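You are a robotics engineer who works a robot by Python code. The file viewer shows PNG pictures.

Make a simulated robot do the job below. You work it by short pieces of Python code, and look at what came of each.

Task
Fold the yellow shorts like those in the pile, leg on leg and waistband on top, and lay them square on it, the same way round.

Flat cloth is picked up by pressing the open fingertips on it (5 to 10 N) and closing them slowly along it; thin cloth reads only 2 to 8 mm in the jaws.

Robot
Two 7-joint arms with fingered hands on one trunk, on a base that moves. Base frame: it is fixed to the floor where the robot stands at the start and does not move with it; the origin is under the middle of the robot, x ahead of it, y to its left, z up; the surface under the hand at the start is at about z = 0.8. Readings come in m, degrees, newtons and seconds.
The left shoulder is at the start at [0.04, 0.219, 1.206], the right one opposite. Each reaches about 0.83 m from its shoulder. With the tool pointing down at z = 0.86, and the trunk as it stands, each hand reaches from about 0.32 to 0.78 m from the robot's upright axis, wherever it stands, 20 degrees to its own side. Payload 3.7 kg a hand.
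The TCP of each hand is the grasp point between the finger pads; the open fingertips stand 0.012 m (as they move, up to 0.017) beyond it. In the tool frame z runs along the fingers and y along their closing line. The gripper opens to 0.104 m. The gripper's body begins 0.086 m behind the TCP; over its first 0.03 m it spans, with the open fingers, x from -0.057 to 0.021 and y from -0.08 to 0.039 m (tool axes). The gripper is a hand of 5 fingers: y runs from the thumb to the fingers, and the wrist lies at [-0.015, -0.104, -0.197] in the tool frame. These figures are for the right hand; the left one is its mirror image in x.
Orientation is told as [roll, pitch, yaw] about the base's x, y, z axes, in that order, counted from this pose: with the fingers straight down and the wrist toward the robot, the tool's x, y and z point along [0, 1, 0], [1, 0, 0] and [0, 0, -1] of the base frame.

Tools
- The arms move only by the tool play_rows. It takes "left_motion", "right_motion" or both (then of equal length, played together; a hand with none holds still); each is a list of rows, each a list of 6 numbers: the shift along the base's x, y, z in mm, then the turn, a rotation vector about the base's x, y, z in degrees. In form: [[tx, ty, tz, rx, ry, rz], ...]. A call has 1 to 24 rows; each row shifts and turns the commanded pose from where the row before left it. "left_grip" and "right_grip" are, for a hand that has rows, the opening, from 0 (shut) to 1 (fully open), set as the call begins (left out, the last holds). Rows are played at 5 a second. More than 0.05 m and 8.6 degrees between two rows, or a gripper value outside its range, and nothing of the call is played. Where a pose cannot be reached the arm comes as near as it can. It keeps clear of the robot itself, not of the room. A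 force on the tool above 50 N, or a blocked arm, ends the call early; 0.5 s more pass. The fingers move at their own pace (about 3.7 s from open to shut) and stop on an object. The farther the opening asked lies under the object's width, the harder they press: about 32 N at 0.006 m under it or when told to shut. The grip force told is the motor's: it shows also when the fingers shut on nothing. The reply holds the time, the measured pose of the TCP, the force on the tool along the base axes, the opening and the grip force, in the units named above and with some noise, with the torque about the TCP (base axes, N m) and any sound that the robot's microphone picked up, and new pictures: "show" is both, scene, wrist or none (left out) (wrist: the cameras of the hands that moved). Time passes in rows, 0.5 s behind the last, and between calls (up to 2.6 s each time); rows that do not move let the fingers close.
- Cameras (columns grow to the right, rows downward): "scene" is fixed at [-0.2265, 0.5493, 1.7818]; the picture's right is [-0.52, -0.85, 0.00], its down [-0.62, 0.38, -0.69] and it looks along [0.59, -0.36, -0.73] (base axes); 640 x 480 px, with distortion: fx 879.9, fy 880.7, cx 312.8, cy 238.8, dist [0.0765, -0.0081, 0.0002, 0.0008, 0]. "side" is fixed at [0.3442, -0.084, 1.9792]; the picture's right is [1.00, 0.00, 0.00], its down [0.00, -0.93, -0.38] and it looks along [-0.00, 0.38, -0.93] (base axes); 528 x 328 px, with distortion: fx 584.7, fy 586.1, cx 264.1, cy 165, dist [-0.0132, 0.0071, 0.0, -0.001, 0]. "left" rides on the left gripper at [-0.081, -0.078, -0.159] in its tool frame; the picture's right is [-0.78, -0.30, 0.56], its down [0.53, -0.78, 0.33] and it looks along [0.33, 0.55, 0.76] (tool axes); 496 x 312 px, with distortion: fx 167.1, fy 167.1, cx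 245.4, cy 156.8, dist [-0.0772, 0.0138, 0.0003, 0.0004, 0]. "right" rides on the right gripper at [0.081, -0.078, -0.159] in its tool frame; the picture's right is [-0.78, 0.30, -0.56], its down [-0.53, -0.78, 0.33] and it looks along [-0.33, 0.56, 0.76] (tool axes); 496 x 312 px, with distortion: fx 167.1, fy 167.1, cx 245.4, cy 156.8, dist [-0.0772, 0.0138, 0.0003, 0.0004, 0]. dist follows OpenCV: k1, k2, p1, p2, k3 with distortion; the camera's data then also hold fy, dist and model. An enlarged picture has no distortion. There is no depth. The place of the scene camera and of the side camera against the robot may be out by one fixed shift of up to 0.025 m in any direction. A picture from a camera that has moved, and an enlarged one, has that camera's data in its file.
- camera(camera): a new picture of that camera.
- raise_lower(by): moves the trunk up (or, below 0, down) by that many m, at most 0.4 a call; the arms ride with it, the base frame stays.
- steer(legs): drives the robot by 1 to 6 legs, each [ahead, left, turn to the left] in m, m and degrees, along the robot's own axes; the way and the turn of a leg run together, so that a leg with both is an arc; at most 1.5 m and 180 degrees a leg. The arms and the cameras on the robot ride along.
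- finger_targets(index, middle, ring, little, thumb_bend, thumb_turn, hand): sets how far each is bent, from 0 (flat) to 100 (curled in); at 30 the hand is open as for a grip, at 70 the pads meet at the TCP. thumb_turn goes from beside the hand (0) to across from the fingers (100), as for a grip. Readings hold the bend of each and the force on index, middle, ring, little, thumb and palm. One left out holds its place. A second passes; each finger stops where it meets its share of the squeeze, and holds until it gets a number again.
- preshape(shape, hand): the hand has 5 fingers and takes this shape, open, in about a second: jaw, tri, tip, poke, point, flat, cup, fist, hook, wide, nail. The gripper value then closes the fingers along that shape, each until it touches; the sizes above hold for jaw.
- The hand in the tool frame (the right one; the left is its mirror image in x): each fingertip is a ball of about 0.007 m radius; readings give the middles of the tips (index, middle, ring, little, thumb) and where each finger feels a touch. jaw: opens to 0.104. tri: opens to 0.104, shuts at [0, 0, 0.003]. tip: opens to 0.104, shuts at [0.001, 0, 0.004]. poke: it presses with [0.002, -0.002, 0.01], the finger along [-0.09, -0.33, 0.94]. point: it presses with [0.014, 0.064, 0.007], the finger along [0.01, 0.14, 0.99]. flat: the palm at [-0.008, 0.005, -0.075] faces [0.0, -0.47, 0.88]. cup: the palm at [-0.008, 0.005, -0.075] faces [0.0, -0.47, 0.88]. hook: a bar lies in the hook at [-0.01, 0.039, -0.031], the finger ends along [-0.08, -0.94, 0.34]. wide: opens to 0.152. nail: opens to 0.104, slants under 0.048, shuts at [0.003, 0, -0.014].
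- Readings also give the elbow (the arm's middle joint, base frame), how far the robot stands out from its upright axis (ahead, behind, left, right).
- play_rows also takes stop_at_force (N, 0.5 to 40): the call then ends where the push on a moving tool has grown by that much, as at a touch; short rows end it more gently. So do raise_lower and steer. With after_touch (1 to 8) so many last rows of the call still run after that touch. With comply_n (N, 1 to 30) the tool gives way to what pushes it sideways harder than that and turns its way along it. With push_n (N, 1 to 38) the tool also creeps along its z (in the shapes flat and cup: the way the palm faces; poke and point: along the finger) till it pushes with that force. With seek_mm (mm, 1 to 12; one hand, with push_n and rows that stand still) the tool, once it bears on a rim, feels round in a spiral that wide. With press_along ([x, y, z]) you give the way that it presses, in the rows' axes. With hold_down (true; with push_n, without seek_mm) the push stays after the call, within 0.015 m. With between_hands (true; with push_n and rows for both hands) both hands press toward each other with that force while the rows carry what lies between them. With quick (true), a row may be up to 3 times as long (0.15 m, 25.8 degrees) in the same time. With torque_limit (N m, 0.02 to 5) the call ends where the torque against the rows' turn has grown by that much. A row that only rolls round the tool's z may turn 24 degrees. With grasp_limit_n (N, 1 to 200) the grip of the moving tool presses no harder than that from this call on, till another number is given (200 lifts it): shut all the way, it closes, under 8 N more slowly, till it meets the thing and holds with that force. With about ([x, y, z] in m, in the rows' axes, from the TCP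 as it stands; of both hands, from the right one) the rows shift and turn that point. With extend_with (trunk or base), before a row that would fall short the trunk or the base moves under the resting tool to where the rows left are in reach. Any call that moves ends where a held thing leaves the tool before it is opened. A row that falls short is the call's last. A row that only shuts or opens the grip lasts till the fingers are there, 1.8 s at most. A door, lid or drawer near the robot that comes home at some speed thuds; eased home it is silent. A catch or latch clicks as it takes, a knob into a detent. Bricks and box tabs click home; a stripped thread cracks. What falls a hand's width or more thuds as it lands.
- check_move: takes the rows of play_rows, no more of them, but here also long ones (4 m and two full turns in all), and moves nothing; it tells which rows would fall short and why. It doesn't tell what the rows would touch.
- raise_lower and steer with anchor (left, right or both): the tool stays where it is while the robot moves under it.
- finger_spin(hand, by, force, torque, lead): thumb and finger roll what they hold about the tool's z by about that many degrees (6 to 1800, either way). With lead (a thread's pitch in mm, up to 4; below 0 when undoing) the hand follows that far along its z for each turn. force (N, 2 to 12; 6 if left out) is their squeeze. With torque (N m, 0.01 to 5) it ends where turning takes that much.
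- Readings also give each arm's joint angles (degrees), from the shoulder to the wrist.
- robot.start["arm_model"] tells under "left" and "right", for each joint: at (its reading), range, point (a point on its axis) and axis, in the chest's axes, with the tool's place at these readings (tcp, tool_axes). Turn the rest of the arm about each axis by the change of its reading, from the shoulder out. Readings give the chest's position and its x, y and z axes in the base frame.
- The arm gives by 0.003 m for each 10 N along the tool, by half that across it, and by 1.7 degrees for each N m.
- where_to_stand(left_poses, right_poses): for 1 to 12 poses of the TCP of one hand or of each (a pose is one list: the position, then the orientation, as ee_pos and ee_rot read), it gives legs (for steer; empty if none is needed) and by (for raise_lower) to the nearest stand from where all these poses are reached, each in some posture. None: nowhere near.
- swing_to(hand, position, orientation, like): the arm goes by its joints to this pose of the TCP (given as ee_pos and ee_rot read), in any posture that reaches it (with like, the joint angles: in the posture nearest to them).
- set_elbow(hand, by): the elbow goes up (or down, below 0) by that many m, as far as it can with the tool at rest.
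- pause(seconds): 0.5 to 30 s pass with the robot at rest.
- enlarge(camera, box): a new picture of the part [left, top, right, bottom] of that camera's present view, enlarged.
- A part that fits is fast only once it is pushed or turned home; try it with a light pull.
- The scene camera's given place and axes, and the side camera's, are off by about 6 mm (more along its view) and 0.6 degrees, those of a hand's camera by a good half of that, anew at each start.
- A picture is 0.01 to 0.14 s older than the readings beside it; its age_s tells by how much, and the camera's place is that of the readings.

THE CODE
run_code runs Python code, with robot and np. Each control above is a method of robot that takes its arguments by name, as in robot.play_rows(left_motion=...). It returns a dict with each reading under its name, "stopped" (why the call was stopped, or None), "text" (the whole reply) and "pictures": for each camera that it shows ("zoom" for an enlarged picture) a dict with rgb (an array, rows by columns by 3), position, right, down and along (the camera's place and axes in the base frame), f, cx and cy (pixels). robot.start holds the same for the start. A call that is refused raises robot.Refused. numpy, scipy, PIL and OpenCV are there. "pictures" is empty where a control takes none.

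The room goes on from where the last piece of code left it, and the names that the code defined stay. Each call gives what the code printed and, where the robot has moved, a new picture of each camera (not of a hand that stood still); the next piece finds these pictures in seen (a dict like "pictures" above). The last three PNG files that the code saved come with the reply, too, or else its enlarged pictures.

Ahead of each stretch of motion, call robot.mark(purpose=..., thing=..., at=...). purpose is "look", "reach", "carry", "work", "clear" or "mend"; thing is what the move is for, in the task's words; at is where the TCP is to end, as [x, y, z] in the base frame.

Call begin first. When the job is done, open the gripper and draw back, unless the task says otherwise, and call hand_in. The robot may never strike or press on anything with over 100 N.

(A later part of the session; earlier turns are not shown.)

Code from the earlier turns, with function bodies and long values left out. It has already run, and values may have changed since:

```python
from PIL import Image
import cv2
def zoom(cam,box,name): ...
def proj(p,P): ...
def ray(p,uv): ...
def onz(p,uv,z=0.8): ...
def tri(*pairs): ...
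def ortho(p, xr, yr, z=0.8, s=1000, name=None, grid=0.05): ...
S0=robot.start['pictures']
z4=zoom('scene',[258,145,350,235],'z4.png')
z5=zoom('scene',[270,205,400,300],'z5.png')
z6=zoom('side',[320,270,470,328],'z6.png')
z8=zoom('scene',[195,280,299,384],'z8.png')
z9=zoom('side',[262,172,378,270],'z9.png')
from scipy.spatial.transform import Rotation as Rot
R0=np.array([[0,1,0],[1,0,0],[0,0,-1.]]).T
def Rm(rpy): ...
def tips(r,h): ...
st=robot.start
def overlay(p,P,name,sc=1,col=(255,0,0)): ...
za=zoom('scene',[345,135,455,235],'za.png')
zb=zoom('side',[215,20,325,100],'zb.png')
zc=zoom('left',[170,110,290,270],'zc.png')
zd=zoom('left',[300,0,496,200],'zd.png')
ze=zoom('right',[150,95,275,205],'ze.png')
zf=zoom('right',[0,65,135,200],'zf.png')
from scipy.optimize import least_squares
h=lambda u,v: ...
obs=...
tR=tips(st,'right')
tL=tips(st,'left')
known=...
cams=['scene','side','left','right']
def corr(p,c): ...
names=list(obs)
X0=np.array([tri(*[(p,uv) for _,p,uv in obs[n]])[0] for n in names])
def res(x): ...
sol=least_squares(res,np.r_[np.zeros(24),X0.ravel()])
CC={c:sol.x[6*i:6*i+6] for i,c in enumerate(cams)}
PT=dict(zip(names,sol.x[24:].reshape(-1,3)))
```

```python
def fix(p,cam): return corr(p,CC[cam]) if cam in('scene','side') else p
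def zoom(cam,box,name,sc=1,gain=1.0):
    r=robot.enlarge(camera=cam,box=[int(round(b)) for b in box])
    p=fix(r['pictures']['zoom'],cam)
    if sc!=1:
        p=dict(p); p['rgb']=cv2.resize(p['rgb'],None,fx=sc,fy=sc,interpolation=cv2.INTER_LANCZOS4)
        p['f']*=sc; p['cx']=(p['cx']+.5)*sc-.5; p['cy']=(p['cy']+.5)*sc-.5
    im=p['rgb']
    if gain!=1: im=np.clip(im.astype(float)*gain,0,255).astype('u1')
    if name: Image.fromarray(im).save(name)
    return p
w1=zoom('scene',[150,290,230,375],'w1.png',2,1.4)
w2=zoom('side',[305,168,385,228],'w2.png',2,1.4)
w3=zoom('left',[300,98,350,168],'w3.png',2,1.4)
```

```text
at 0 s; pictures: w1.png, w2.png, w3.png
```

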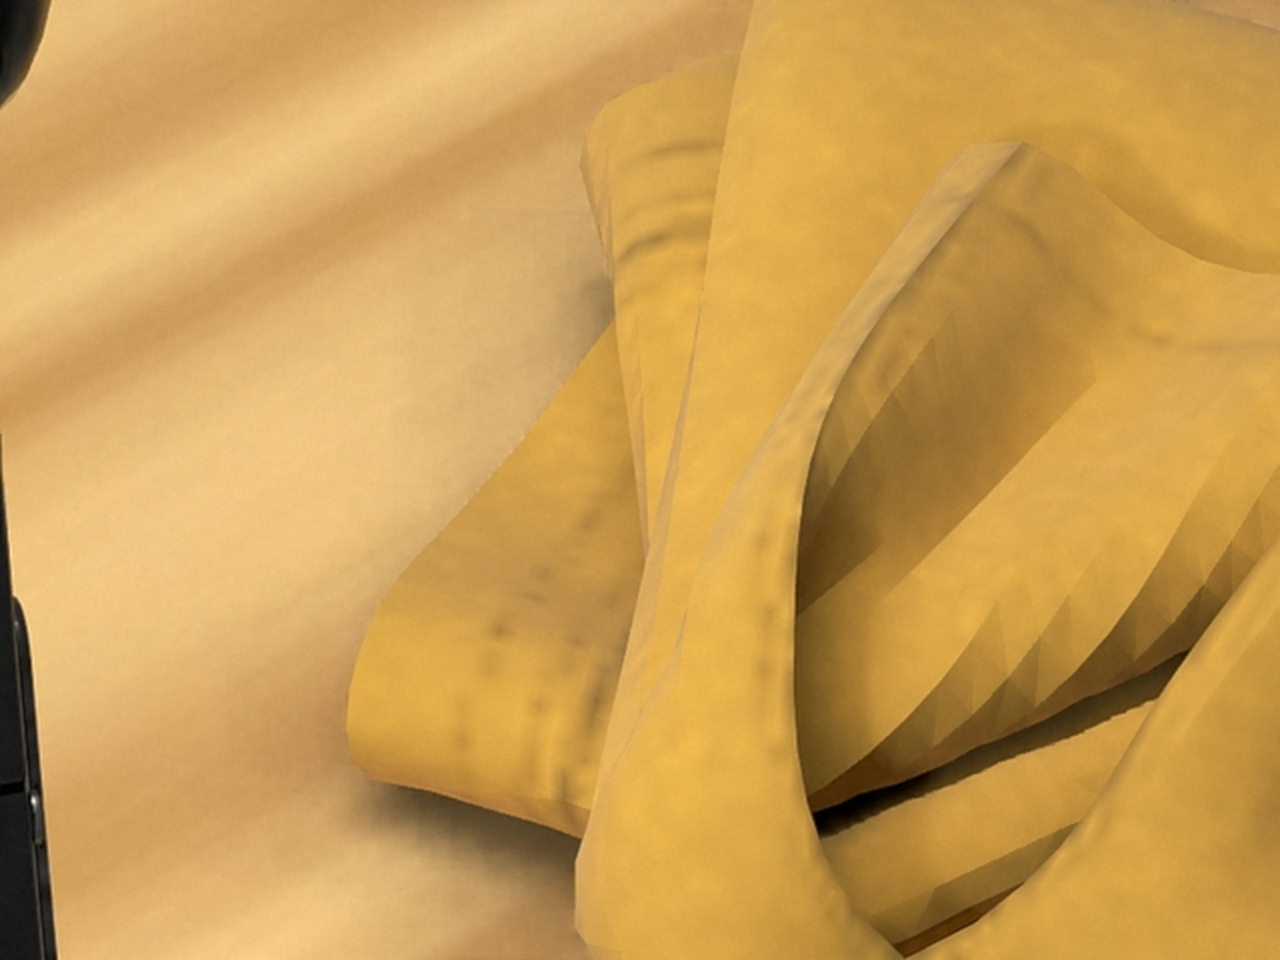

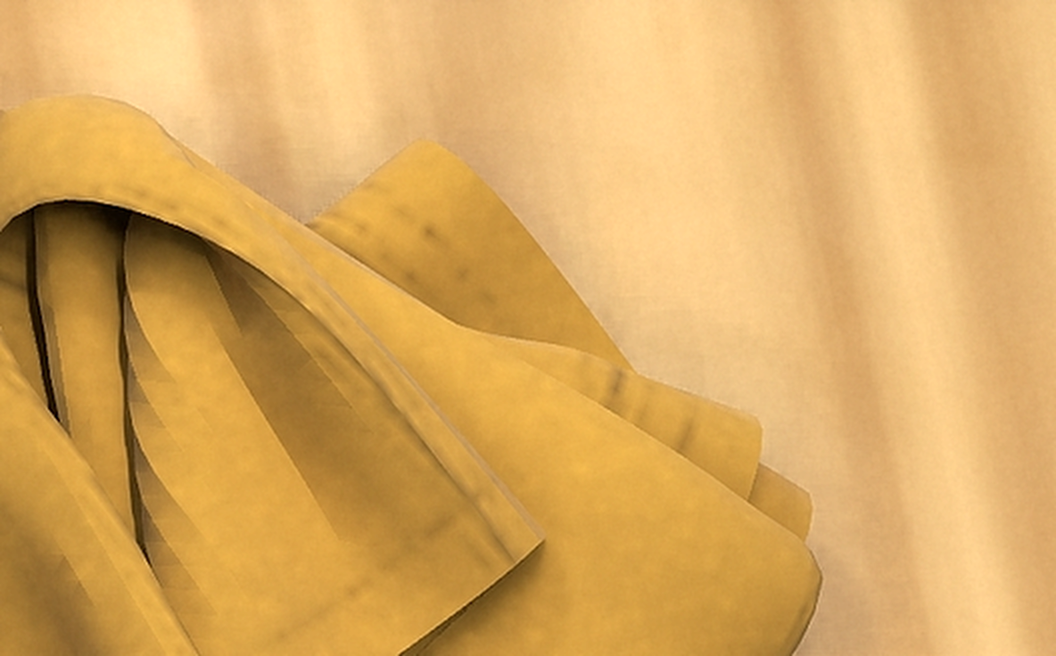

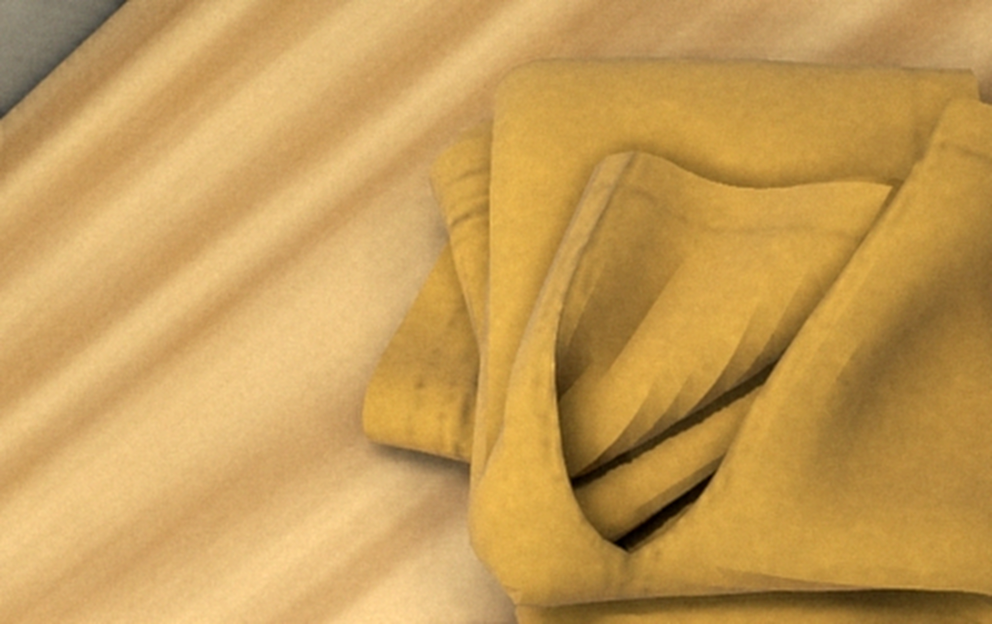

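```python
print('flap tip',tri((w1,(350,720)),(w2,(432,141)),(w3,(364,410))))
print('flap dot',tri((w1,(500,631)),(w2,(431,232)),(w3,(419,383))))
print('flap under',tri((w1,(612,325)),(w2,(630,370)),(w3,(446,245))))
print('piece2',tri((w1,(600,108)),(w2,(760,425)),(w3,(440,152))))
print('piece2 dot',tri((w1,(655,237)),(w2,(620,378)),(w3,(470,218))))
print('crotch',tri((w1,(903,955)),(w3,(627,551))))
AM=robot.start['arm_model']
def fk(h,q,full=False):
    m=AM[h]; R=np.eye(3); t=np.zeros(3); pts=[]; axs=[]
    for i in range(7):
        p=np.array(m['point'][i]); a=np.array(m['axis'][i]); a=a/np.linalg.norm(a)
        pts.append(R@p+t); axs.append(R@a)
        Ri=Rot.from_rotvec(a*np.radians(q[i]-m['at'][i])).as_matrix()
        t=t+R@(p-Ri@p); R=R@Ri
    P=R@np.array(m['tcp'])+t; Rt=R@np.array(m['tool_axes']).T
    return (P,Rt,np.array(pts),np.array(axs)) if full else (P,Rt)
def ik(h,P,Rt,q0,chest,w=0.02):
    cp,cR=chest; Pl=cR.T@(np.array(P)-cp); Rl=cR.T@Rt
    rg=np.array(AM[h]['range']); q0=np.clip(np.array(q0,float),rg[:,0]+3.1,rg[:,1]-3.1)
    def f(q):
        p,R=fk(h,q); return np.r_[(p-Pl)*1000,np.degrees(Rot.from_matrix(R@Rl.T).as_rotvec())*3,(q-q0)*w]
    s=least_squares(f,q0,bounds=(rg[:,0]+3,rg[:,1]-3))
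    pts=fk(h,s.x,True)[2]@cR.T+cp
    return s.x,np.linalg.norm(s.fun[:3]),np.linalg.norm(s.fun[3:6])/3,pts
def chest_at(x,y,hd,z=1.205): return np.array([x,y,z]),Rot.from_euler('z',hd,degrees=True).as_matrix()
ch=chest_at(-0.086,0.263,8)
qL=st['left_joint angles']; qR=st['right_joint angles']
def tst(h,P,rpy,q0,ch=ch):
    q,e,er,pts=ik(h,P,Rm(rpy),q0,ch); print(h,P,rpy,q.round(0),'err',round(e,1),round(er,1),'elbow',pts[3].round(2)); return q
q=tst('left',[0.49,0.33,0.81],[0,0,-53],qL)
q=tst('left',[0.45,0.35,1.05],[0,0,-53],q)
q=tst('left',[0.45,0.35,1.25],[0,0,-53],q)
q=tst('left',[0.45,0.35,1.25],[0,-30,-53],q)
print('lay L1')
q1=tst('left',[0.57,0.52,1.17],[0,-20,-70],q);q2=tst('right',[0.31,0.48,1.17],[0,-20,80],qR)
q1=tst('left',[0.60,0.18,0.82],[0,0,-70],q1);q2=tst('right',[0.34,0.14,0.82],[0,0,80],q2)
print('fold L1')
q1=tst('left',[0.23,0.45,0.81],[0,0,0],qL);q2=tst('right',[0.34,0.14,0.81],[0,0,0],qR)
q1=tst('left',[0.63,0.50,0.82],[0,0,0],q1);q2=tst('right',[0.60,0.18,0.82],[0,0,0],q2)
```

```text
flap tip (array([0.493 , 0.3528, 0.8151]), [0.0001, 0.0023, 0.0024])
flap dot (array([0.4913, 0.3336, 0.8184]), [0.0018, 0.0028, 0.0031])
flap under (array([0.5268, 0.3033, 0.8205]), [0.0023, 0.001, 0.0031])
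piece2 (array([0.5505, 0.2901, 0.8302]), [0.0014, 0.0024, 0.0019])
piece2 dot (array([0.5221, 0.2963, 0.837 ]), [0.0024, 0.0011, 0.0028])
crotch (array([0.4006, 0.3221, 0.8566]), [0.0014, 0.0014])
left [0.49, 0.33, 0.81] [0, 0, -53] [ 43.  -4. -23.  56.  37. -69. -42.] err 0.0 0.0 elbow [0.15 0.49 0.99]
left [0.45, 0.35, 1.05] [0, 0, -53] [  56.   -1.  -19.   84.   42. -104.  -22.] err 0.0 0.0 elbow [0.2  0.51 1.05]
left [0.45, 0.35, 1.25] [0, 0, -53] [  87.   -2.  -19.   65.   53. -112.  -15.] err 0.0 0.0 elbow [0.24 0.51 1.21]
left [0.45, 0.35, 1.25] [0, -30, -53] [ 68.  -1.  -5.  91.  55. -97. -16.] err 0.0 0.0 elbow [0.22 0.52 1.1 ]
lay L1
left [0.57, 0.52, 1.17] [0, -20, -70] [ 97.  10.  -2.   8.  58. -91. -78.] err 13.4 5.8 elbow [0.22 0.58 1.26]
right [0.31, 0.48, 1.17] [0, -20, 80] [ 57. -19. -25.  99.  42. -99.  -7.] err 0.0 0.0 elbow [0.22 0.2  1.06]
left [0.6, 0.18, 0.82] [0, 0, -70] [ 70. -20. -87.  10. 111. -36. -65.] err 51.5 15.6 elbow [0.21 0.39 1.11]
right [0.34, 0.14, 0.82] [0, 0, 80] [ 11.  19.  -4. 106.  54. -94. -54.] err 0.0 0.0 elbow [ 0.07 -0.04  0.91]
fold L1
left [0.23, 0.45, 0.81] [0, 0, 0] [-10.  20. -23. 132.   0. -80.  23.] err 0.0 0.0 elbow [-0.13  0.58  0.91]
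right [0.34, 0.14, 0.81] [0, 0, 0] [  3.  23. -26. 122.  -1. -85.  41.] err 0.0 0.0 elbow [ 0.03 -0.06  0.91]
left [0.63, 0.5, 0.82] [0, 0, 0] [ 68.  -4. -12.   8.  11. -35.  -3.] err 12.5 3.5 elbow [0.22 0.5  1.11]
right [0.6, 0.18, 0.82] [0, 0, 0] [ 46.   7. -25.  56.   7. -64.  27.] err 0.0 0.0 elbow [0.23 0.05 1.  ]
at 0 s; pictures: none, as the robot has not moved
```

```python
def draw_tips(p,P,rpy,hand,gap,name,xr,yr,z,s=4000):
    im=ortho(p,xr,yr,z=z,s=s,grid=0.02)
    sg=1 if hand=='right' else -1
    for g,col in((gap,(255,0,0)),(0.004,(0,0,255))):
        T=np.array([[sg*0.006,g/2+0.007,0.003],[-sg*0.011,g/2+0.007,0.004],[-sg*0.028,g/2+0.007,0],[0,-g/2-0.007,0.002]])
        W=np.array(P)+T@Rm(rpy).T
        for w in W: cv2.circle(im,(int((yr[1]-w[1])*s),int((xr[1]-w[0])*s)),int(0.007*s),col,2)
    Image.fromarray(im).save(name)
w2b=zoom('side',[280,160,385,250],None,2)
draw_tips(w2b,[0.486,0.334,0.81],[0,0,-50],'left',0.05,'g.png',(0.40,0.60),(0.22,0.42),0.818)
w1b=zoom('scene',[140,270,260,390],None,2)
draw_tips(w1b,[0.486,0.334,0.81],[0,0,-50],'left',0.05,'g2.png',(0.40,0.60),(0.22,0.42),0.818)
```

```text
at 0 s; pictures: g.png, g2.png
```

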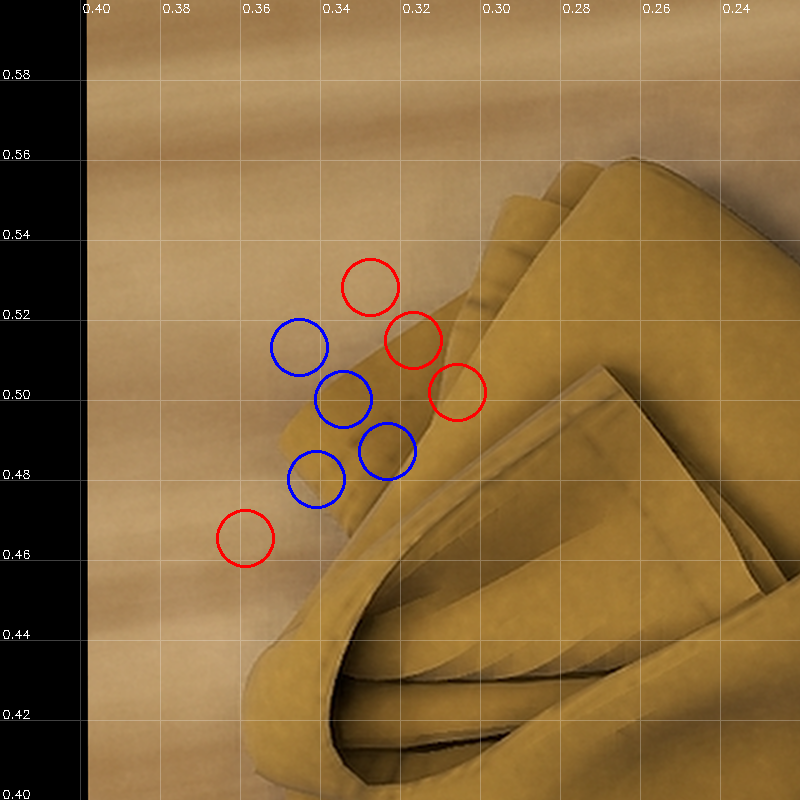

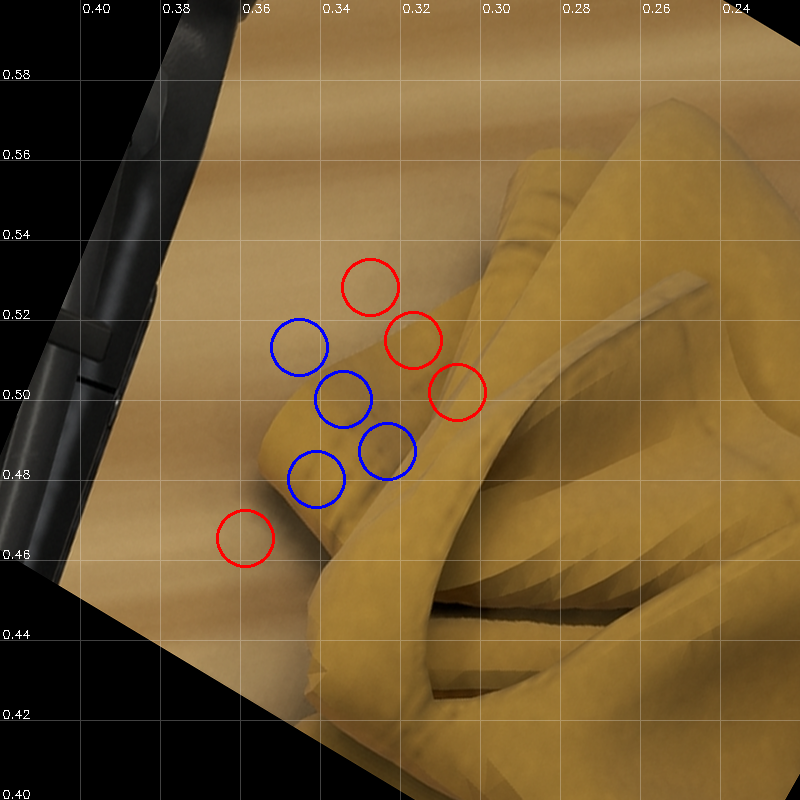

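```python
from scipy.interpolate import PchipInterpolator, CubicSpline
from scipy.spatial.transform import RotationSpline
last=dict(robot.start)
def keep(r,show=True):
    global last
    last=r
    if show:
        for h in('left','right'):
            print(h,np.round(r[h+'_ee_pos'],4),r[h+'_ee_rot'],'F',r[h+'_ft_force'],'gap',r[h+'_finger_gap'],'gf',r[h+'_finger_force'],'ff',r[h+'_finger forces'],'\n   q',r[h+'_joint angles'],'elb',r[h+'_elbow'])
        print('t',r['t'],'stopped',r['stopped'],'base',r['robot x, y, heading'],'chest',r['chest position'])
        ex=[l for l in r['text'].split('\n') if not l.startswith(('left_','right_','t:','chest','stands','robot x','trunk'))]
        if ex: print(ex)
    return r
def pose(h): return np.array(last[h+'_ee_pos'],float),Rm(last[h+'_ee_rot'])
def asR(o): return Rm(o) if np.ndim(o)==1 else np.array(o)
def curve(h,wps,start=None,ts=None):
    P0,Rr=start if start is not None else pose(h)
    Ps=[P0]+[np.array(w[0],float) for w in wps]; Rs=[Rr]
    for w in wps: Rs.append(Rs[-1] if w[1] is None else asR(w[1]))
    Ps=np.array(Ps)
    if ts is None:
        d=[max(np.linalg.norm(Ps[i+1]-Ps[i]),0.33*Rot.from_matrix(Rs[i+1]@Rs[i].T).magnitude(),1e-4) for i in range(len(wps))]
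        ts=np.r_[0,np.cumsum(d)]
    ts=np.array(ts,float)/ts[-1]
    fp=PchipInterpolator(ts,Ps); fr=RotationSpline(ts,Rot.from_matrix(np.array(Rs)))
    return fp,fr
def ease(n,a=0.25,b=0.25):
    t=(np.arange(n)+.5)/n; v=np.minimum(1,np.minimum((t/a if a else 1)+0.15,((1-t)/b if b else 1)+0.15))
    return np.r_[0,np.cumsum(v)]/v.sum()
def rows_of(c,s):
    s=np.clip(s,0,1); P=c[0](s); R=c[1](s)
    return np.c_[np.diff(P,axis=0)*1000,np.degrees((R[1:]*R[:-1].inv()).as_rotvec())]
def plan(L=None,R=None,v=35,w=7,n=None,a=0.25,b=0.25,ts=None):
    cs={h:curve(h,W,ts=ts) for h,W in(('left',L),('right',R)) if W}
    for k in ([n] if n else range(2,100)):
        s=ease(k,a,b); rw={h:rows_of(c,s) for h,c in cs.items()}
        if all(np.linalg.norm(x[:,:3],axis=1).max()<=v and np.linalg.norm(x[:,3:],axis=1).max()<=w for x in rw.values()): break
    return rw
def play(rw,lg=None,rg=None,show=True,**kw):
    n=len(next(iter(rw.values()))); k=int(np.ceil(n/24)); cuts=np.linspace(0,n,k+1).round().astype(int)
    for i in range(k):
        a={h+'_motion':np.round(np.array(x)[cuts[i]:cuts[i+1]],3).tolist() for h,x in rw.items()}
        if i==0:
            if lg is not None: a['left_grip']=lg
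            if rg is not None: a['right_grip']=rg
        r=robot.play_rows(**a,**kw)
        if r['stopped']: break
    return keep(r,show)
def check(rw):
    n=len(next(iter(rw.values()))); a={}
    for h,x in rw.items():
        x=np.array(x)
        if n>24:
            y=[]
            for g in np.array_split(x,24):
                R=Rot.identity()
                for row in g: R=Rot.from_rotvec(np.radians(row[3:]))*R
                y.append(np.r_[g[:,:3].sum(0),np.degrees(R.as_rotvec())])
            x=np.array(y)
        a[h+'_motion']=np.round(x,3).tolist()
    print(n,'rows:',robot.check_move(**a)['text'])
def chest(): return np.array(last['chest position']),np.array(last['chest axes']).T
robot.mark(purpose='reach',thing='yellow shorts',at=[0.485,0.339,0.81])
r=keep(robot.steer(legs=[[-0.035,0.212,8.2]],anchor='right'))
```

```text
left [0.2269 0.7002 1.0926] [-0.1, 0.3, 8.6] F [0.0, -0.5, 0.3] gap 0.1037 gf 0.1 ff [0.0, 0.0, 0.1, 0.0, 0.1, 0.0] 
   q [-16.3, 68.8, 51.8, 123.6, 77.8, -94.4, 16.4] elb [-0.104, 0.728, 1.1061]
right [0.4628 0.0063 0.9823] [0.0, -0.1, 0.3] F [0.0, 0.1, -0.1] gap 0.1037 gf 0.0 ff [0.0, 0.0, 0.1, 0.0, 0.0, 0.0] 
   q [27.6, 23.6, -3.3, 120.6, 18.9, -108.7, 20.2] elb [0.1899, -0.1041, 0.957]
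t 4.7 stopped None base [-0.0497, 0.2084, 8.4] chest [-0.0502, 0.2119, 1.2051]
at 5 s; pictures: scene, right, left, side
```

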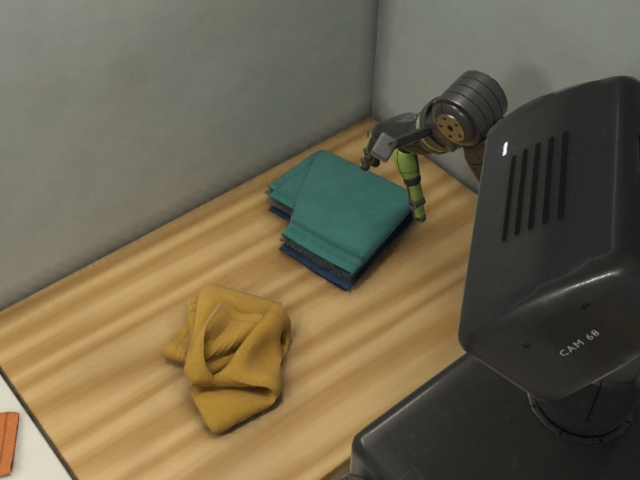

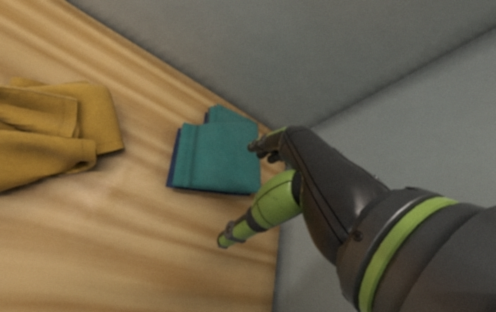

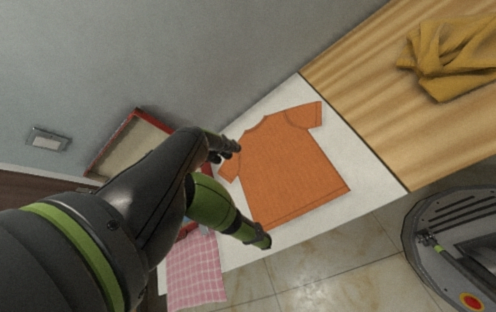

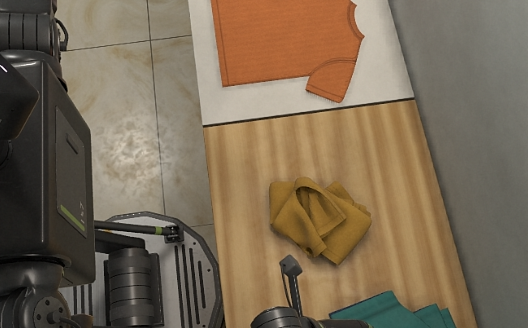

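```python
G1=np.array([0.485,0.339,0.81]); O1=[0,0,-38]
rw=plan(L=[([0.43,0.42,0.99],[0,0,-28]),(G1+[0,0,0.06],O1)],v=40)
check(rw)
robot.mark(purpose='reach',thing='waistband of the yellow shorts',at=G1.tolist())
r=play(rw,lg=0.40)
def tipzoom(cam,hand,name,half=0.07,sc=2,gain=1.2,at=None,mark=True):
    p=fix(robot.camera(camera=cam)['pictures'][cam],cam)
    c=np.array(last[hand+'_ee_pos']) if at is None else np.array(at)
    uv,z=proj(p,c); d=half*p['f']/z[0]; u,v=uv[0]; H,W=p['rgb'].shape[:2]
    box=[max(0,u-d),max(0,v-d),min(W,u+d),min(H,v+d)]
    q=zoom(cam,box,None,sc,gain)
    im=np.clip(q['rgb'].astype(float)*gain,0,255).astype('u1')
    if mark and hand:
        uv,z=proj(q,tips(last,hand))
        for (u,v),zz in zip(uv,z): cv2.circle(im,(int(u),int(v)),int(0.007*q['f']/zz),(255,0,0),1)
    Image.fromarray(im).save(name); return q
a1=tipzoom('left','left','a1.png',0.09,at=G1+[0,0,0.03])
a2=tipzoom('side','left','a2.png',0.08,at=G1+[0,0,0.03])
```

```text
17 rows: every row is in reach
left fingertips at the last pose, as now bent (base frame): [[0.527, 0.297, 0.869], [0.538, 0.31, 0.868], [0.549, 0.322, 0.872], [0.556, 0.336, 0.891], [0.438, 0.374, 0.87]]
left [0.4848 0.3376 0.8715] [0.3, 0.1, -38.0] F [0.2, -0.4, 0.3] gap 0.0418 gf 0.1 ff [0.0, 0.0, 0.0, 0.0, 0.0, 0.0] 
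   q [47.0, 21.9, -48.8, 86.5, 49.0, -67.5, -2.5] elb [0.167, 0.5681, 1.01]
right [0.4636 0.0042 0.9814] [0.1, -0.1, 0.3] F [0.3, 0.1, -0.1] gap 0.1037 gf 0.1 ff [0.0, 0.0, 0.0, 0.1, 0.1, 0.1] 
   q [27.6, 23.6, -3.3, 121.0, 18.9, -109.0, 20.3] elb [0.1901, -0.104, 0.9562]
t 9.9 stopped None base [-0.0497, 0.2082, 8.4] chest [-0.0476, 0.2093, 1.2046]
["left joints allow a turn about the tool's z of: [80.0, -120.0]"]
at 10 s; pictures: scene, left, side, a1.png, a2.png
```

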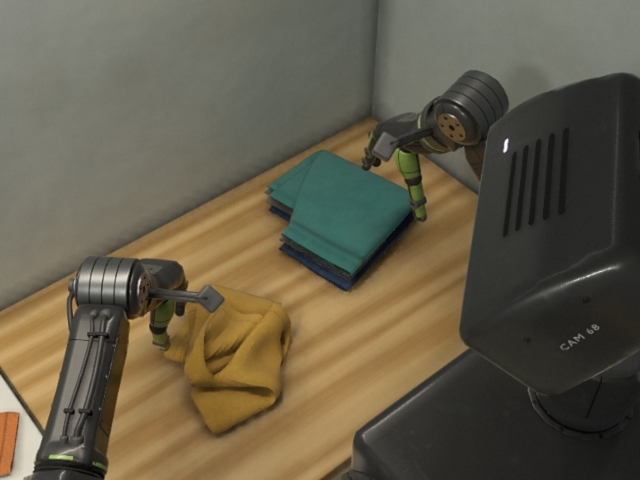

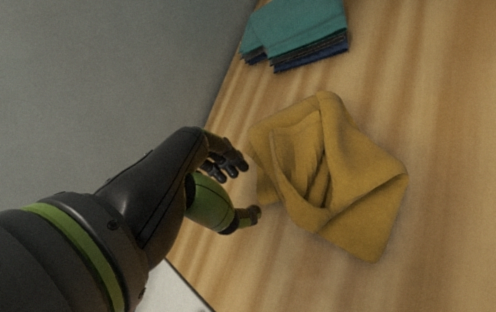

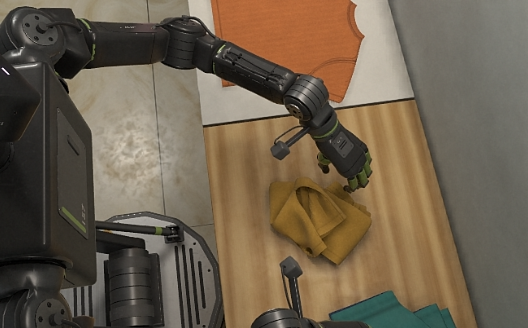

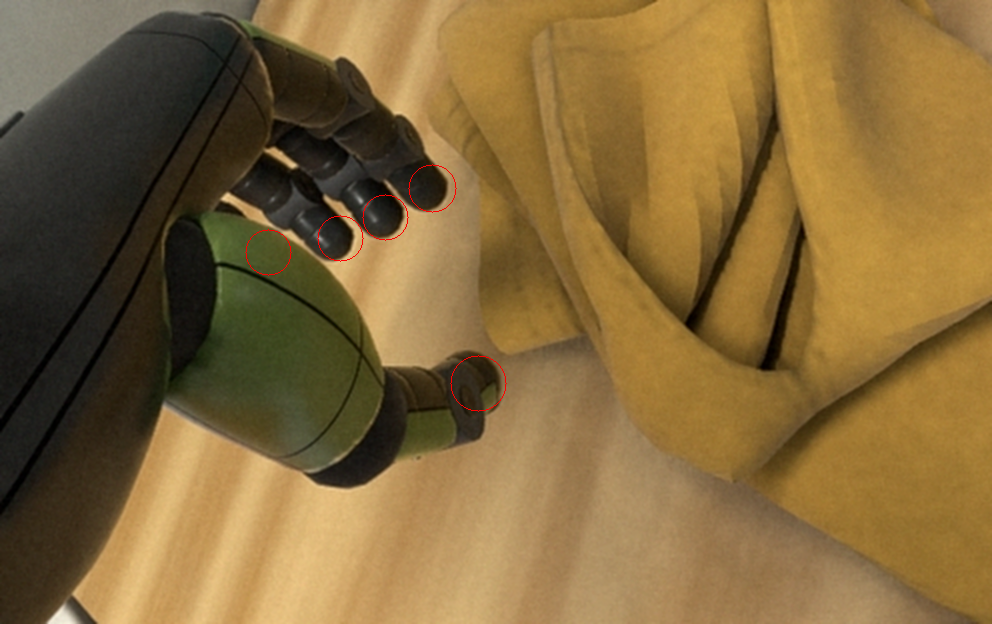

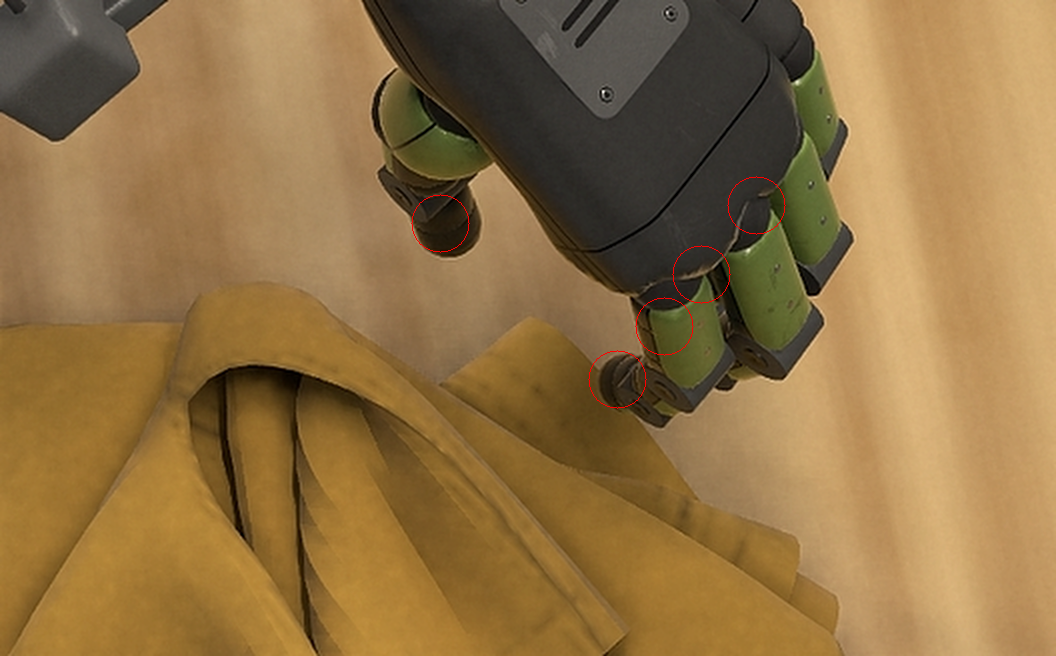

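```python
P,_=pose('left'); d=(np.array([0.4845,0.3385,0.803])-P)*1000
rows=[list(d*f)+[0,0,0] for f in [0.25,0.25,0.15,0.07,0.07,0.06,0.05,0.05,0.05]]
r=play({'left':rows},stop_at_force=5)
print(tips(last,'left'))
a1=tipzoom('left','left','a1.png',0.07)
a2=tipzoom('side','left','a2.png',0.07)
```

```text
left [0.4846 0.3378 0.8117] [0.3, -0.4, -38.1] F [-0.6, 0.3, 2.8] gap 0.0414 gf 0.0 ff [0.0, 0.0, 0.0, 0.0, 0.0, 0.1] 
   q [42.5, 20.6, -50.1, 80.4, 47.2, -59.3, -6.6] elb [0.154, 0.5589, 0.991]
right [0.4635 0.0044 0.9816] [0.1, -0.1, 0.3] F [-0.1, -0.1, 0.1] gap 0.1037 gf 0.1 ff [0.0, 0.1, 0.1, 0.0, 0.0, 0.0] 
   q [27.6, 23.6, -3.3, 120.9, 18.9, -109.0, 20.3] elb [0.1901, -0.104, 0.9562]
t 13.5 stopped stopped in row 9 (left hand): the force on the tool changed by as much as was asked; the commanded pose now lies on the row's line, as far along as the tool got base [-0.0497, 0.2082, 8.4] chest [-0.0481, 0.2093, 1.2046]
["left joints allow a turn about the tool's z of: [70.0, -120.0]", "stopped in row 9 (left hand): the force on the tool changed by as much as was asked; the commanded pose now lies on the row's line, as far along as the tool got"]
[[0.50218677 0.31577771 0.80775741]
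 [0.51368359 0.3296343  0.80815513]
 [0.52256206 0.34132655 0.81213056]
 [0.53433795 0.35373682 0.82513147]
 [0.46177703 0.35533357 0.80859748]]
at 13 s; pictures: scene, left, side, a1.png, a2.png
```

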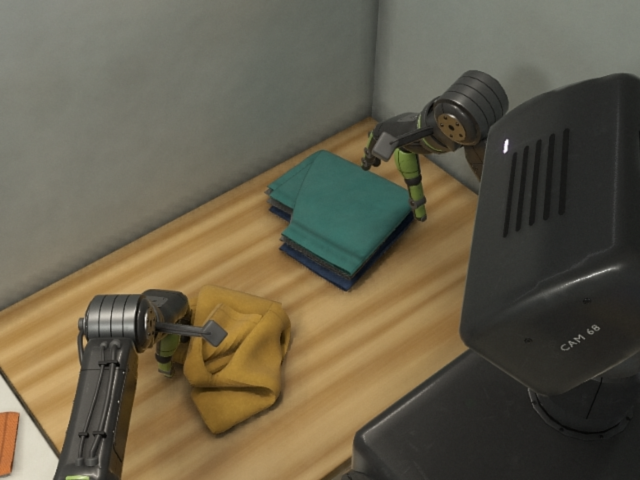

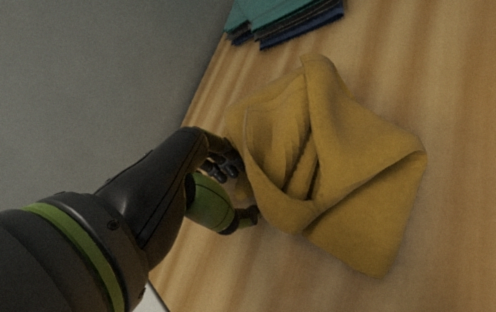

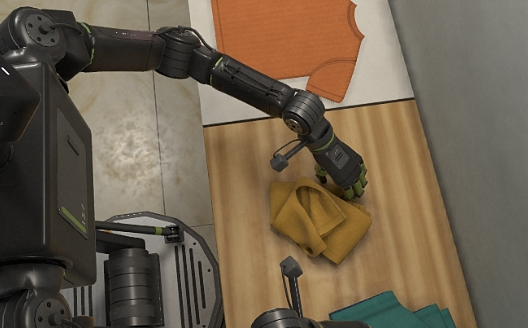

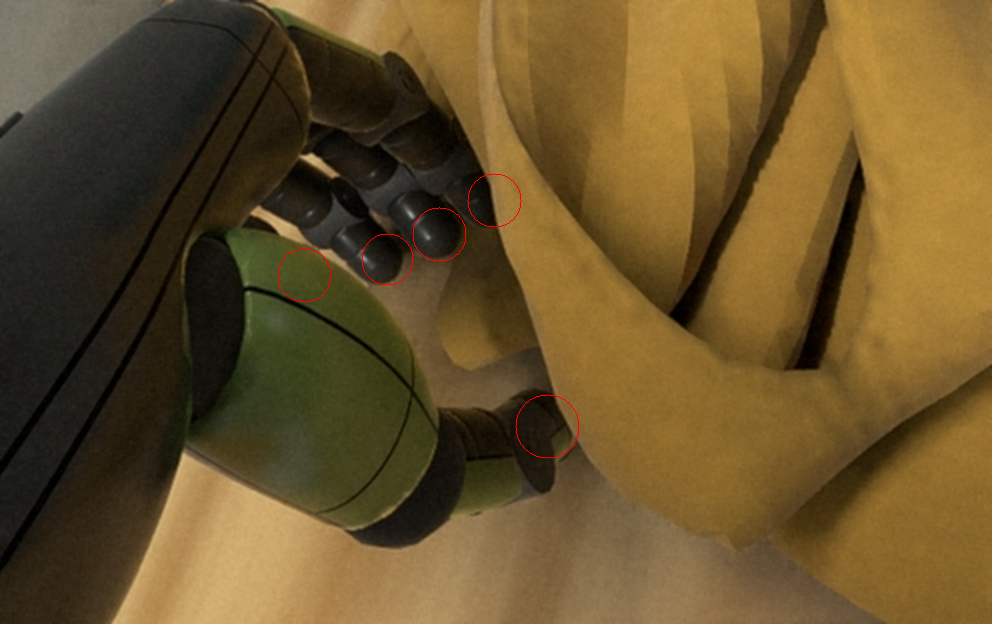

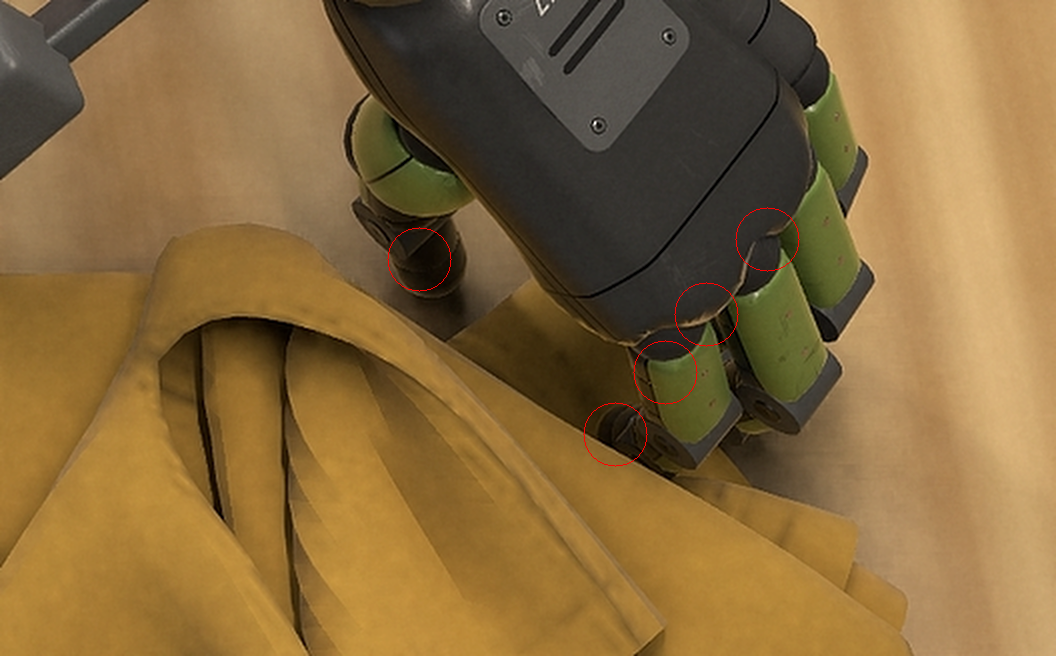

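```python
Z=[0,0,0,0,0,0]
r=play({'left':[Z]*10},lg=0.0,push_n=6)
print(last['left_fingertips'])
a1=tipzoom('left','left','a1.png',0.07)
a2=tipzoom('side','left','a2.png',0.07)
```

```text
left [0.4845 0.338  0.8116] [0.1, -0.2, -38.0] F [0.2, -0.6, 5.9] gap 0.0 gf 31.9 ff [0.0, 0.1, 0.1, 0.1, 0.0, 0.0] 
   q [42.6, 20.5, -50.1, 80.1, 47.5, -59.5, -6.7] elb [0.154, 0.5589, 0.991]
right [0.4634 0.004  0.9815] [0.1, -0.1, 0.3] F [0.3, 0.3, -0.1] gap 0.1037 gf 0.1 ff [0.1, 0.1, 0.0, 0.0, 0.1, 0.0] 
   q [27.6, 23.6, -3.3, 120.9, 18.9, -109.0, 20.3] elb [0.1901, -0.104, 0.9562]
t 17.4 stopped None base [-0.0496, 0.2081, 8.4] chest [-0.0485, 0.2088, 1.2046]
["left joints allow a turn about the tool's z of: [70.0, -120.0]"]
[[-0.0078, 0.0038, 0.0038], [0.0129, 0.0034, 0.0042], [0.0274, 0.0, 0.0015], [0.0427, 0.0015, -0.0119], [0.0027, -0.0074, 0.0025]]
at 18 s; pictures: scene, left, side, a1.png, a2.png
```

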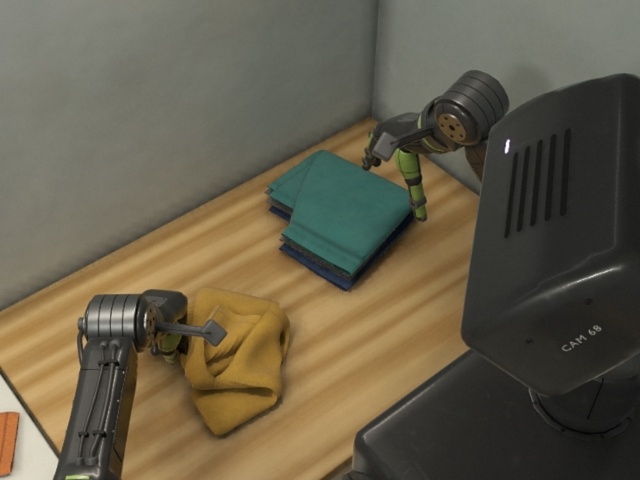

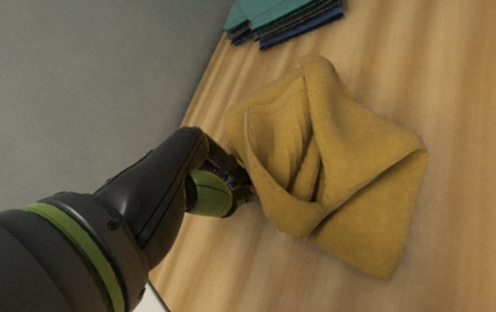

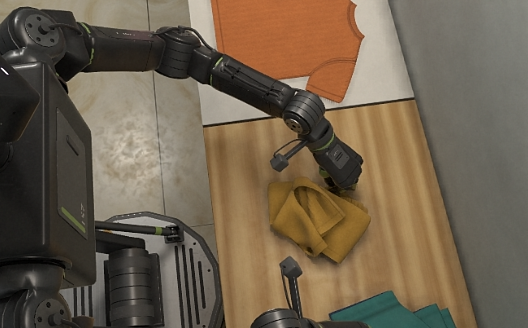

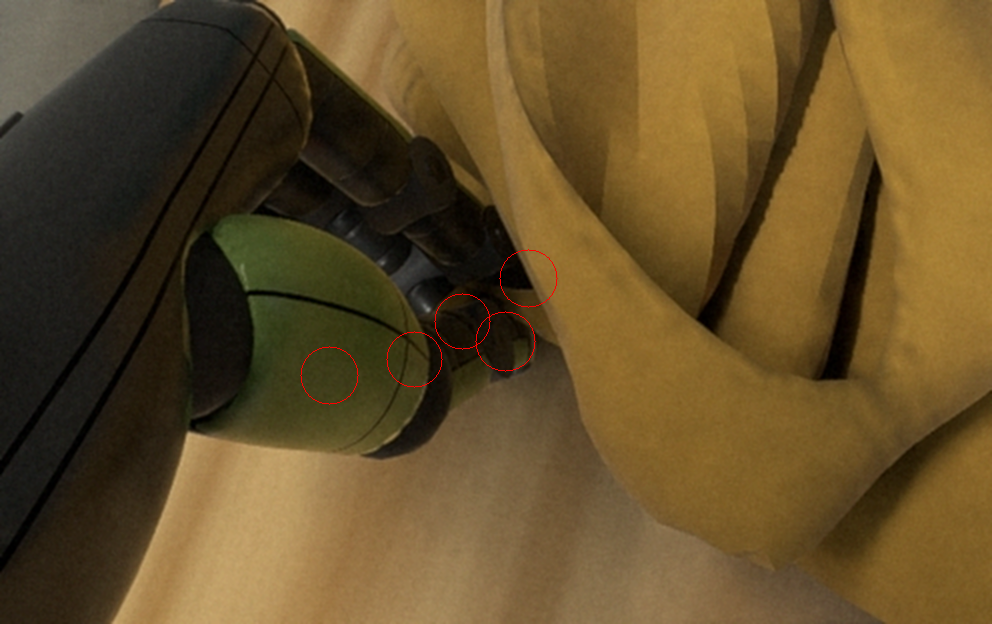

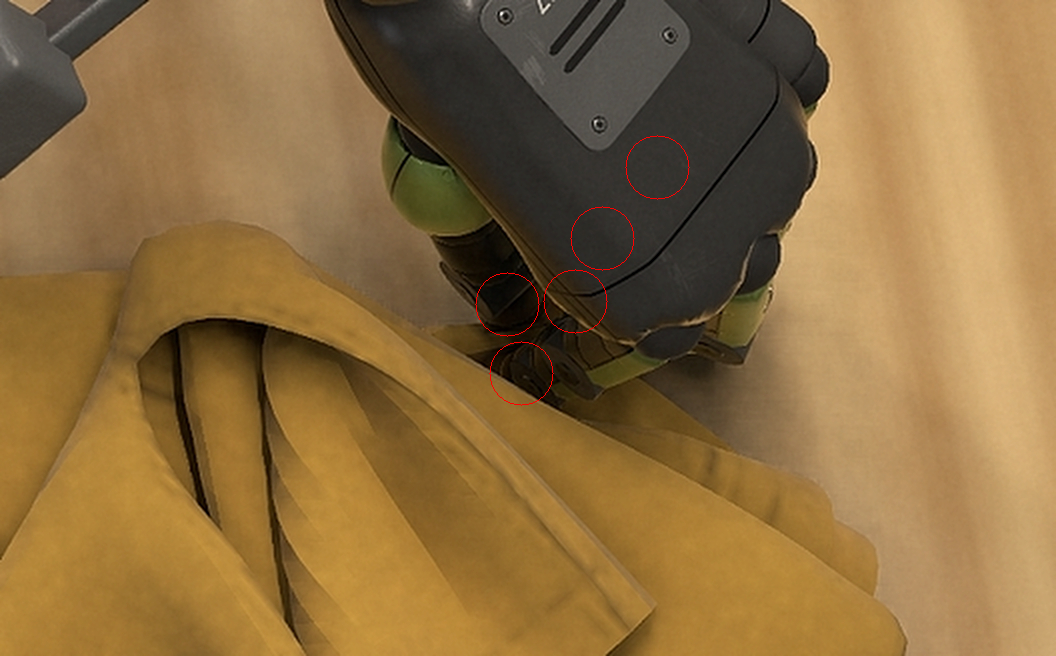

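```python
robot.mark(purpose='work',thing='yellow shorts (lift by the waistband to open the heap)',at=[0.44,0.36,1.22])
rw=plan(L=[([0.487,0.36,0.92],O1)],v=20,b=0.2)
r=play(rw)
a1=tipzoom('left','left','a1.png',0.07)
a2=tipzoom('right','left','a2.png',0.12,mark=False) if False else None
a2=tipzoom('side','left','a2.png',0.12)
```

```text
left [0.4864 0.3605 0.9175] [0.1, 0.3, -38.0] F [0.0, -0.5, -0.2] gap 0.0 gf 31.8 ff [0.0, 0.1, 0.0, 0.0, 0.0, 0.1] 
   q [50.6, 24.5, -45.9, 89.2, 53.4, -73.1, -2.9] elb [0.1731, 0.5841, 1.029]
right [0.4636 0.0043 0.9815] [0.1, -0.1, 0.3] F [0.0, 0.1, 0.0] gap 0.1037 gf 0.0 ff [0.0, 0.1, 0.1, 0.1, 0.0, 0.0] 
   q [27.6, 23.6, -3.3, 121.0, 18.9, -109.0, 20.3] elb [0.1901, -0.104, 0.9562]
t 19.3 stopped None base [-0.0497, 0.2082, 8.4] chest [-0.0478, 0.2092, 1.2047]
["left joints allow a turn about the tool's z of: [90.0, -90.0]"]
at 20 s; pictures: scene, left, side, a1.png, a2.png
```

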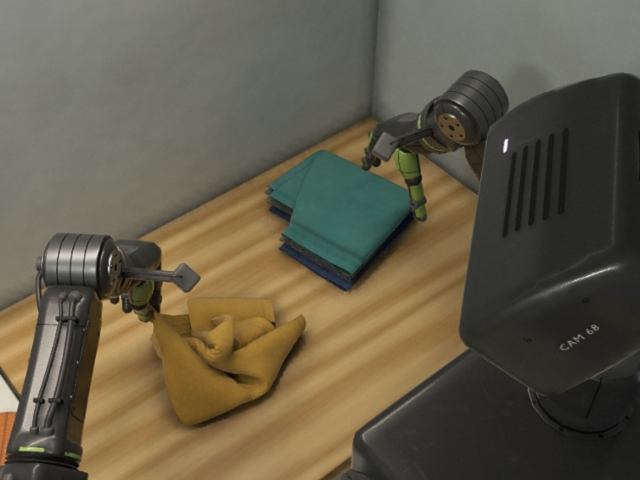

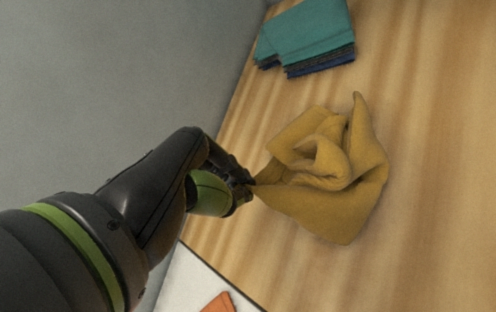

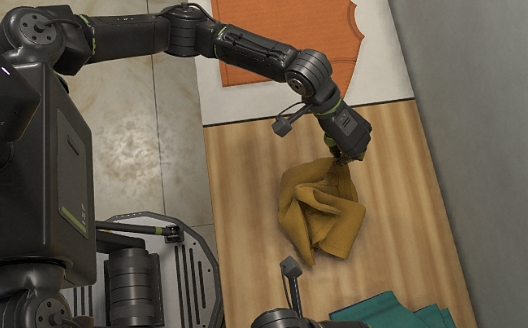

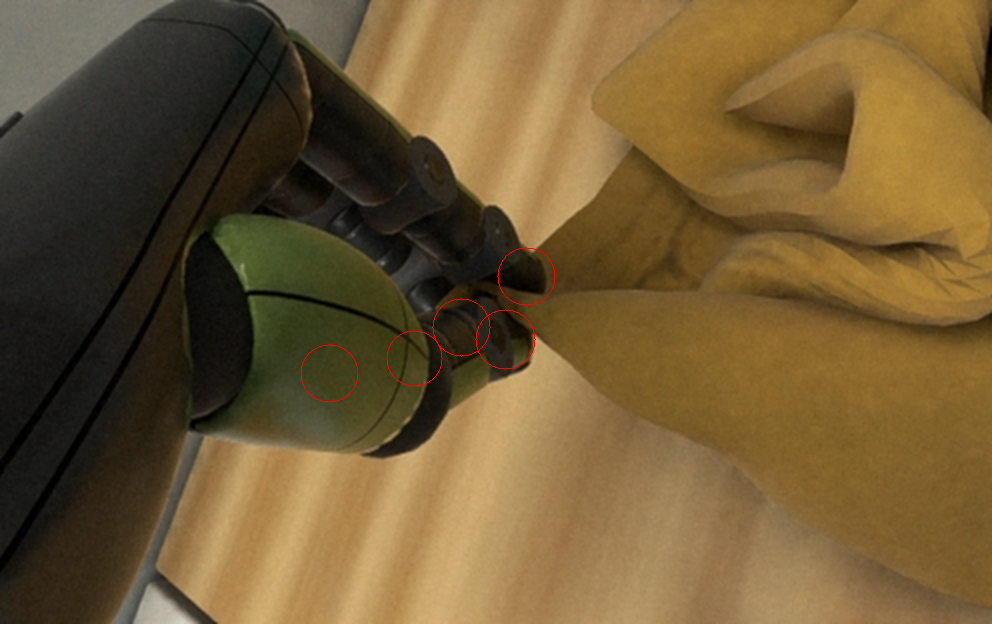

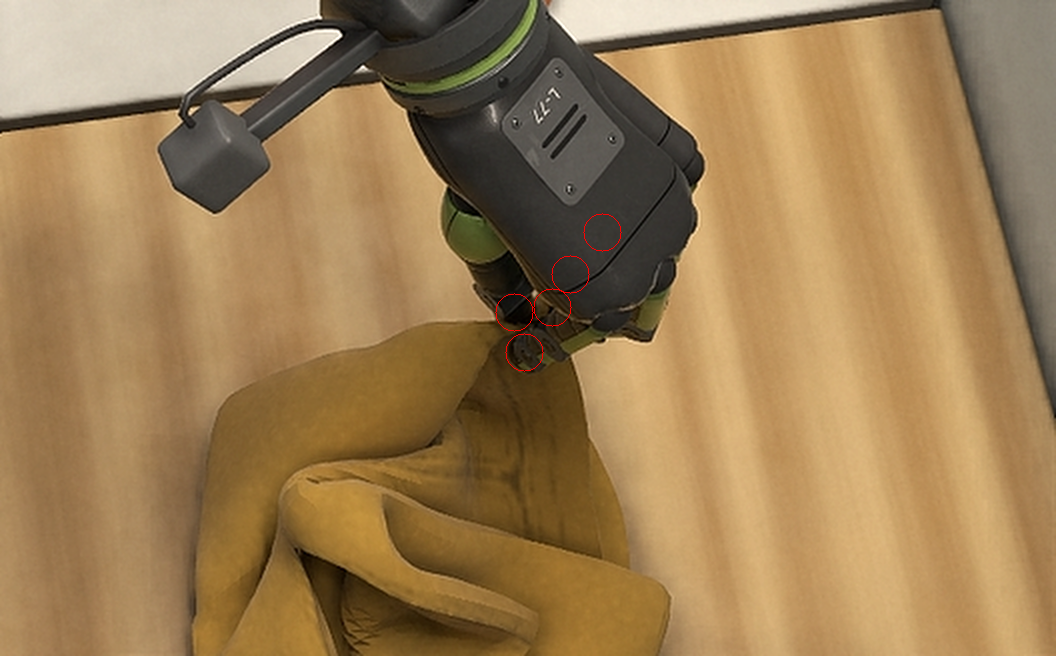

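```python
rw=plan(L=[([0.47,0.36,1.08],[0,-12,-48]),([0.44,0.35,1.24],[0,-28,-58])],v=28)
check(rw)
r=play(rw)
a1=tipzoom('left','left','a1.png',0.25,mark=False,at=[0.44,0.35,1.15])
a2=tipzoom('side','left','a2.png',0.17,mark=False,at=[0.44,0.35,1.08])
a3=tipzoom('scene','left','a3.png',0.22,mark=False,at=[0.44,0.35,1.05])
```

```text
15 rows: every row is in reach
left fingertips at the last pose, as now bent (base frame): [[0.438, 0.341, 1.237], [0.453, 0.353, 1.237], [0.464, 0.363, 1.238], [0.475, 0.376, 1.251], [0.44, 0.355, 1.233]]
left [0.4409 0.3505 1.2394] [-0.2, -28.0, -57.9] F [-0.2, -0.5, -0.6] gap 0.0 gf 32.3 ff [0.0, 0.0, 0.1, 0.0, 0.0, 0.1] 
   q [70.5, 26.8, -23.7, 96.8, 85.9, -82.9, -10.4] elb [0.2102, 0.607, 1.1271]
right [0.4636 0.0046 0.9815] [0.1, -0.1, 0.3] F [0.0, 0.0, 0.2] gap 0.1037 gf 0.0 ff [0.0, 0.1, 0.0, 0.0, 0.1, 0.1] 
   q [27.6, 23.6, -3.3, 121.0, 18.9, -109.1, 20.3] elb [0.1901, -0.104, 0.9562]
t 23.1 stopped None base [-0.0497, 0.2082, 8.4] chest [-0.0477, 0.2096, 1.2047]
["left joints allow a turn about the tool's z of: [130.0, -210.0]"]
at 25 s; pictures: scene, left, side, a1.png, a2.png, a3.png
```

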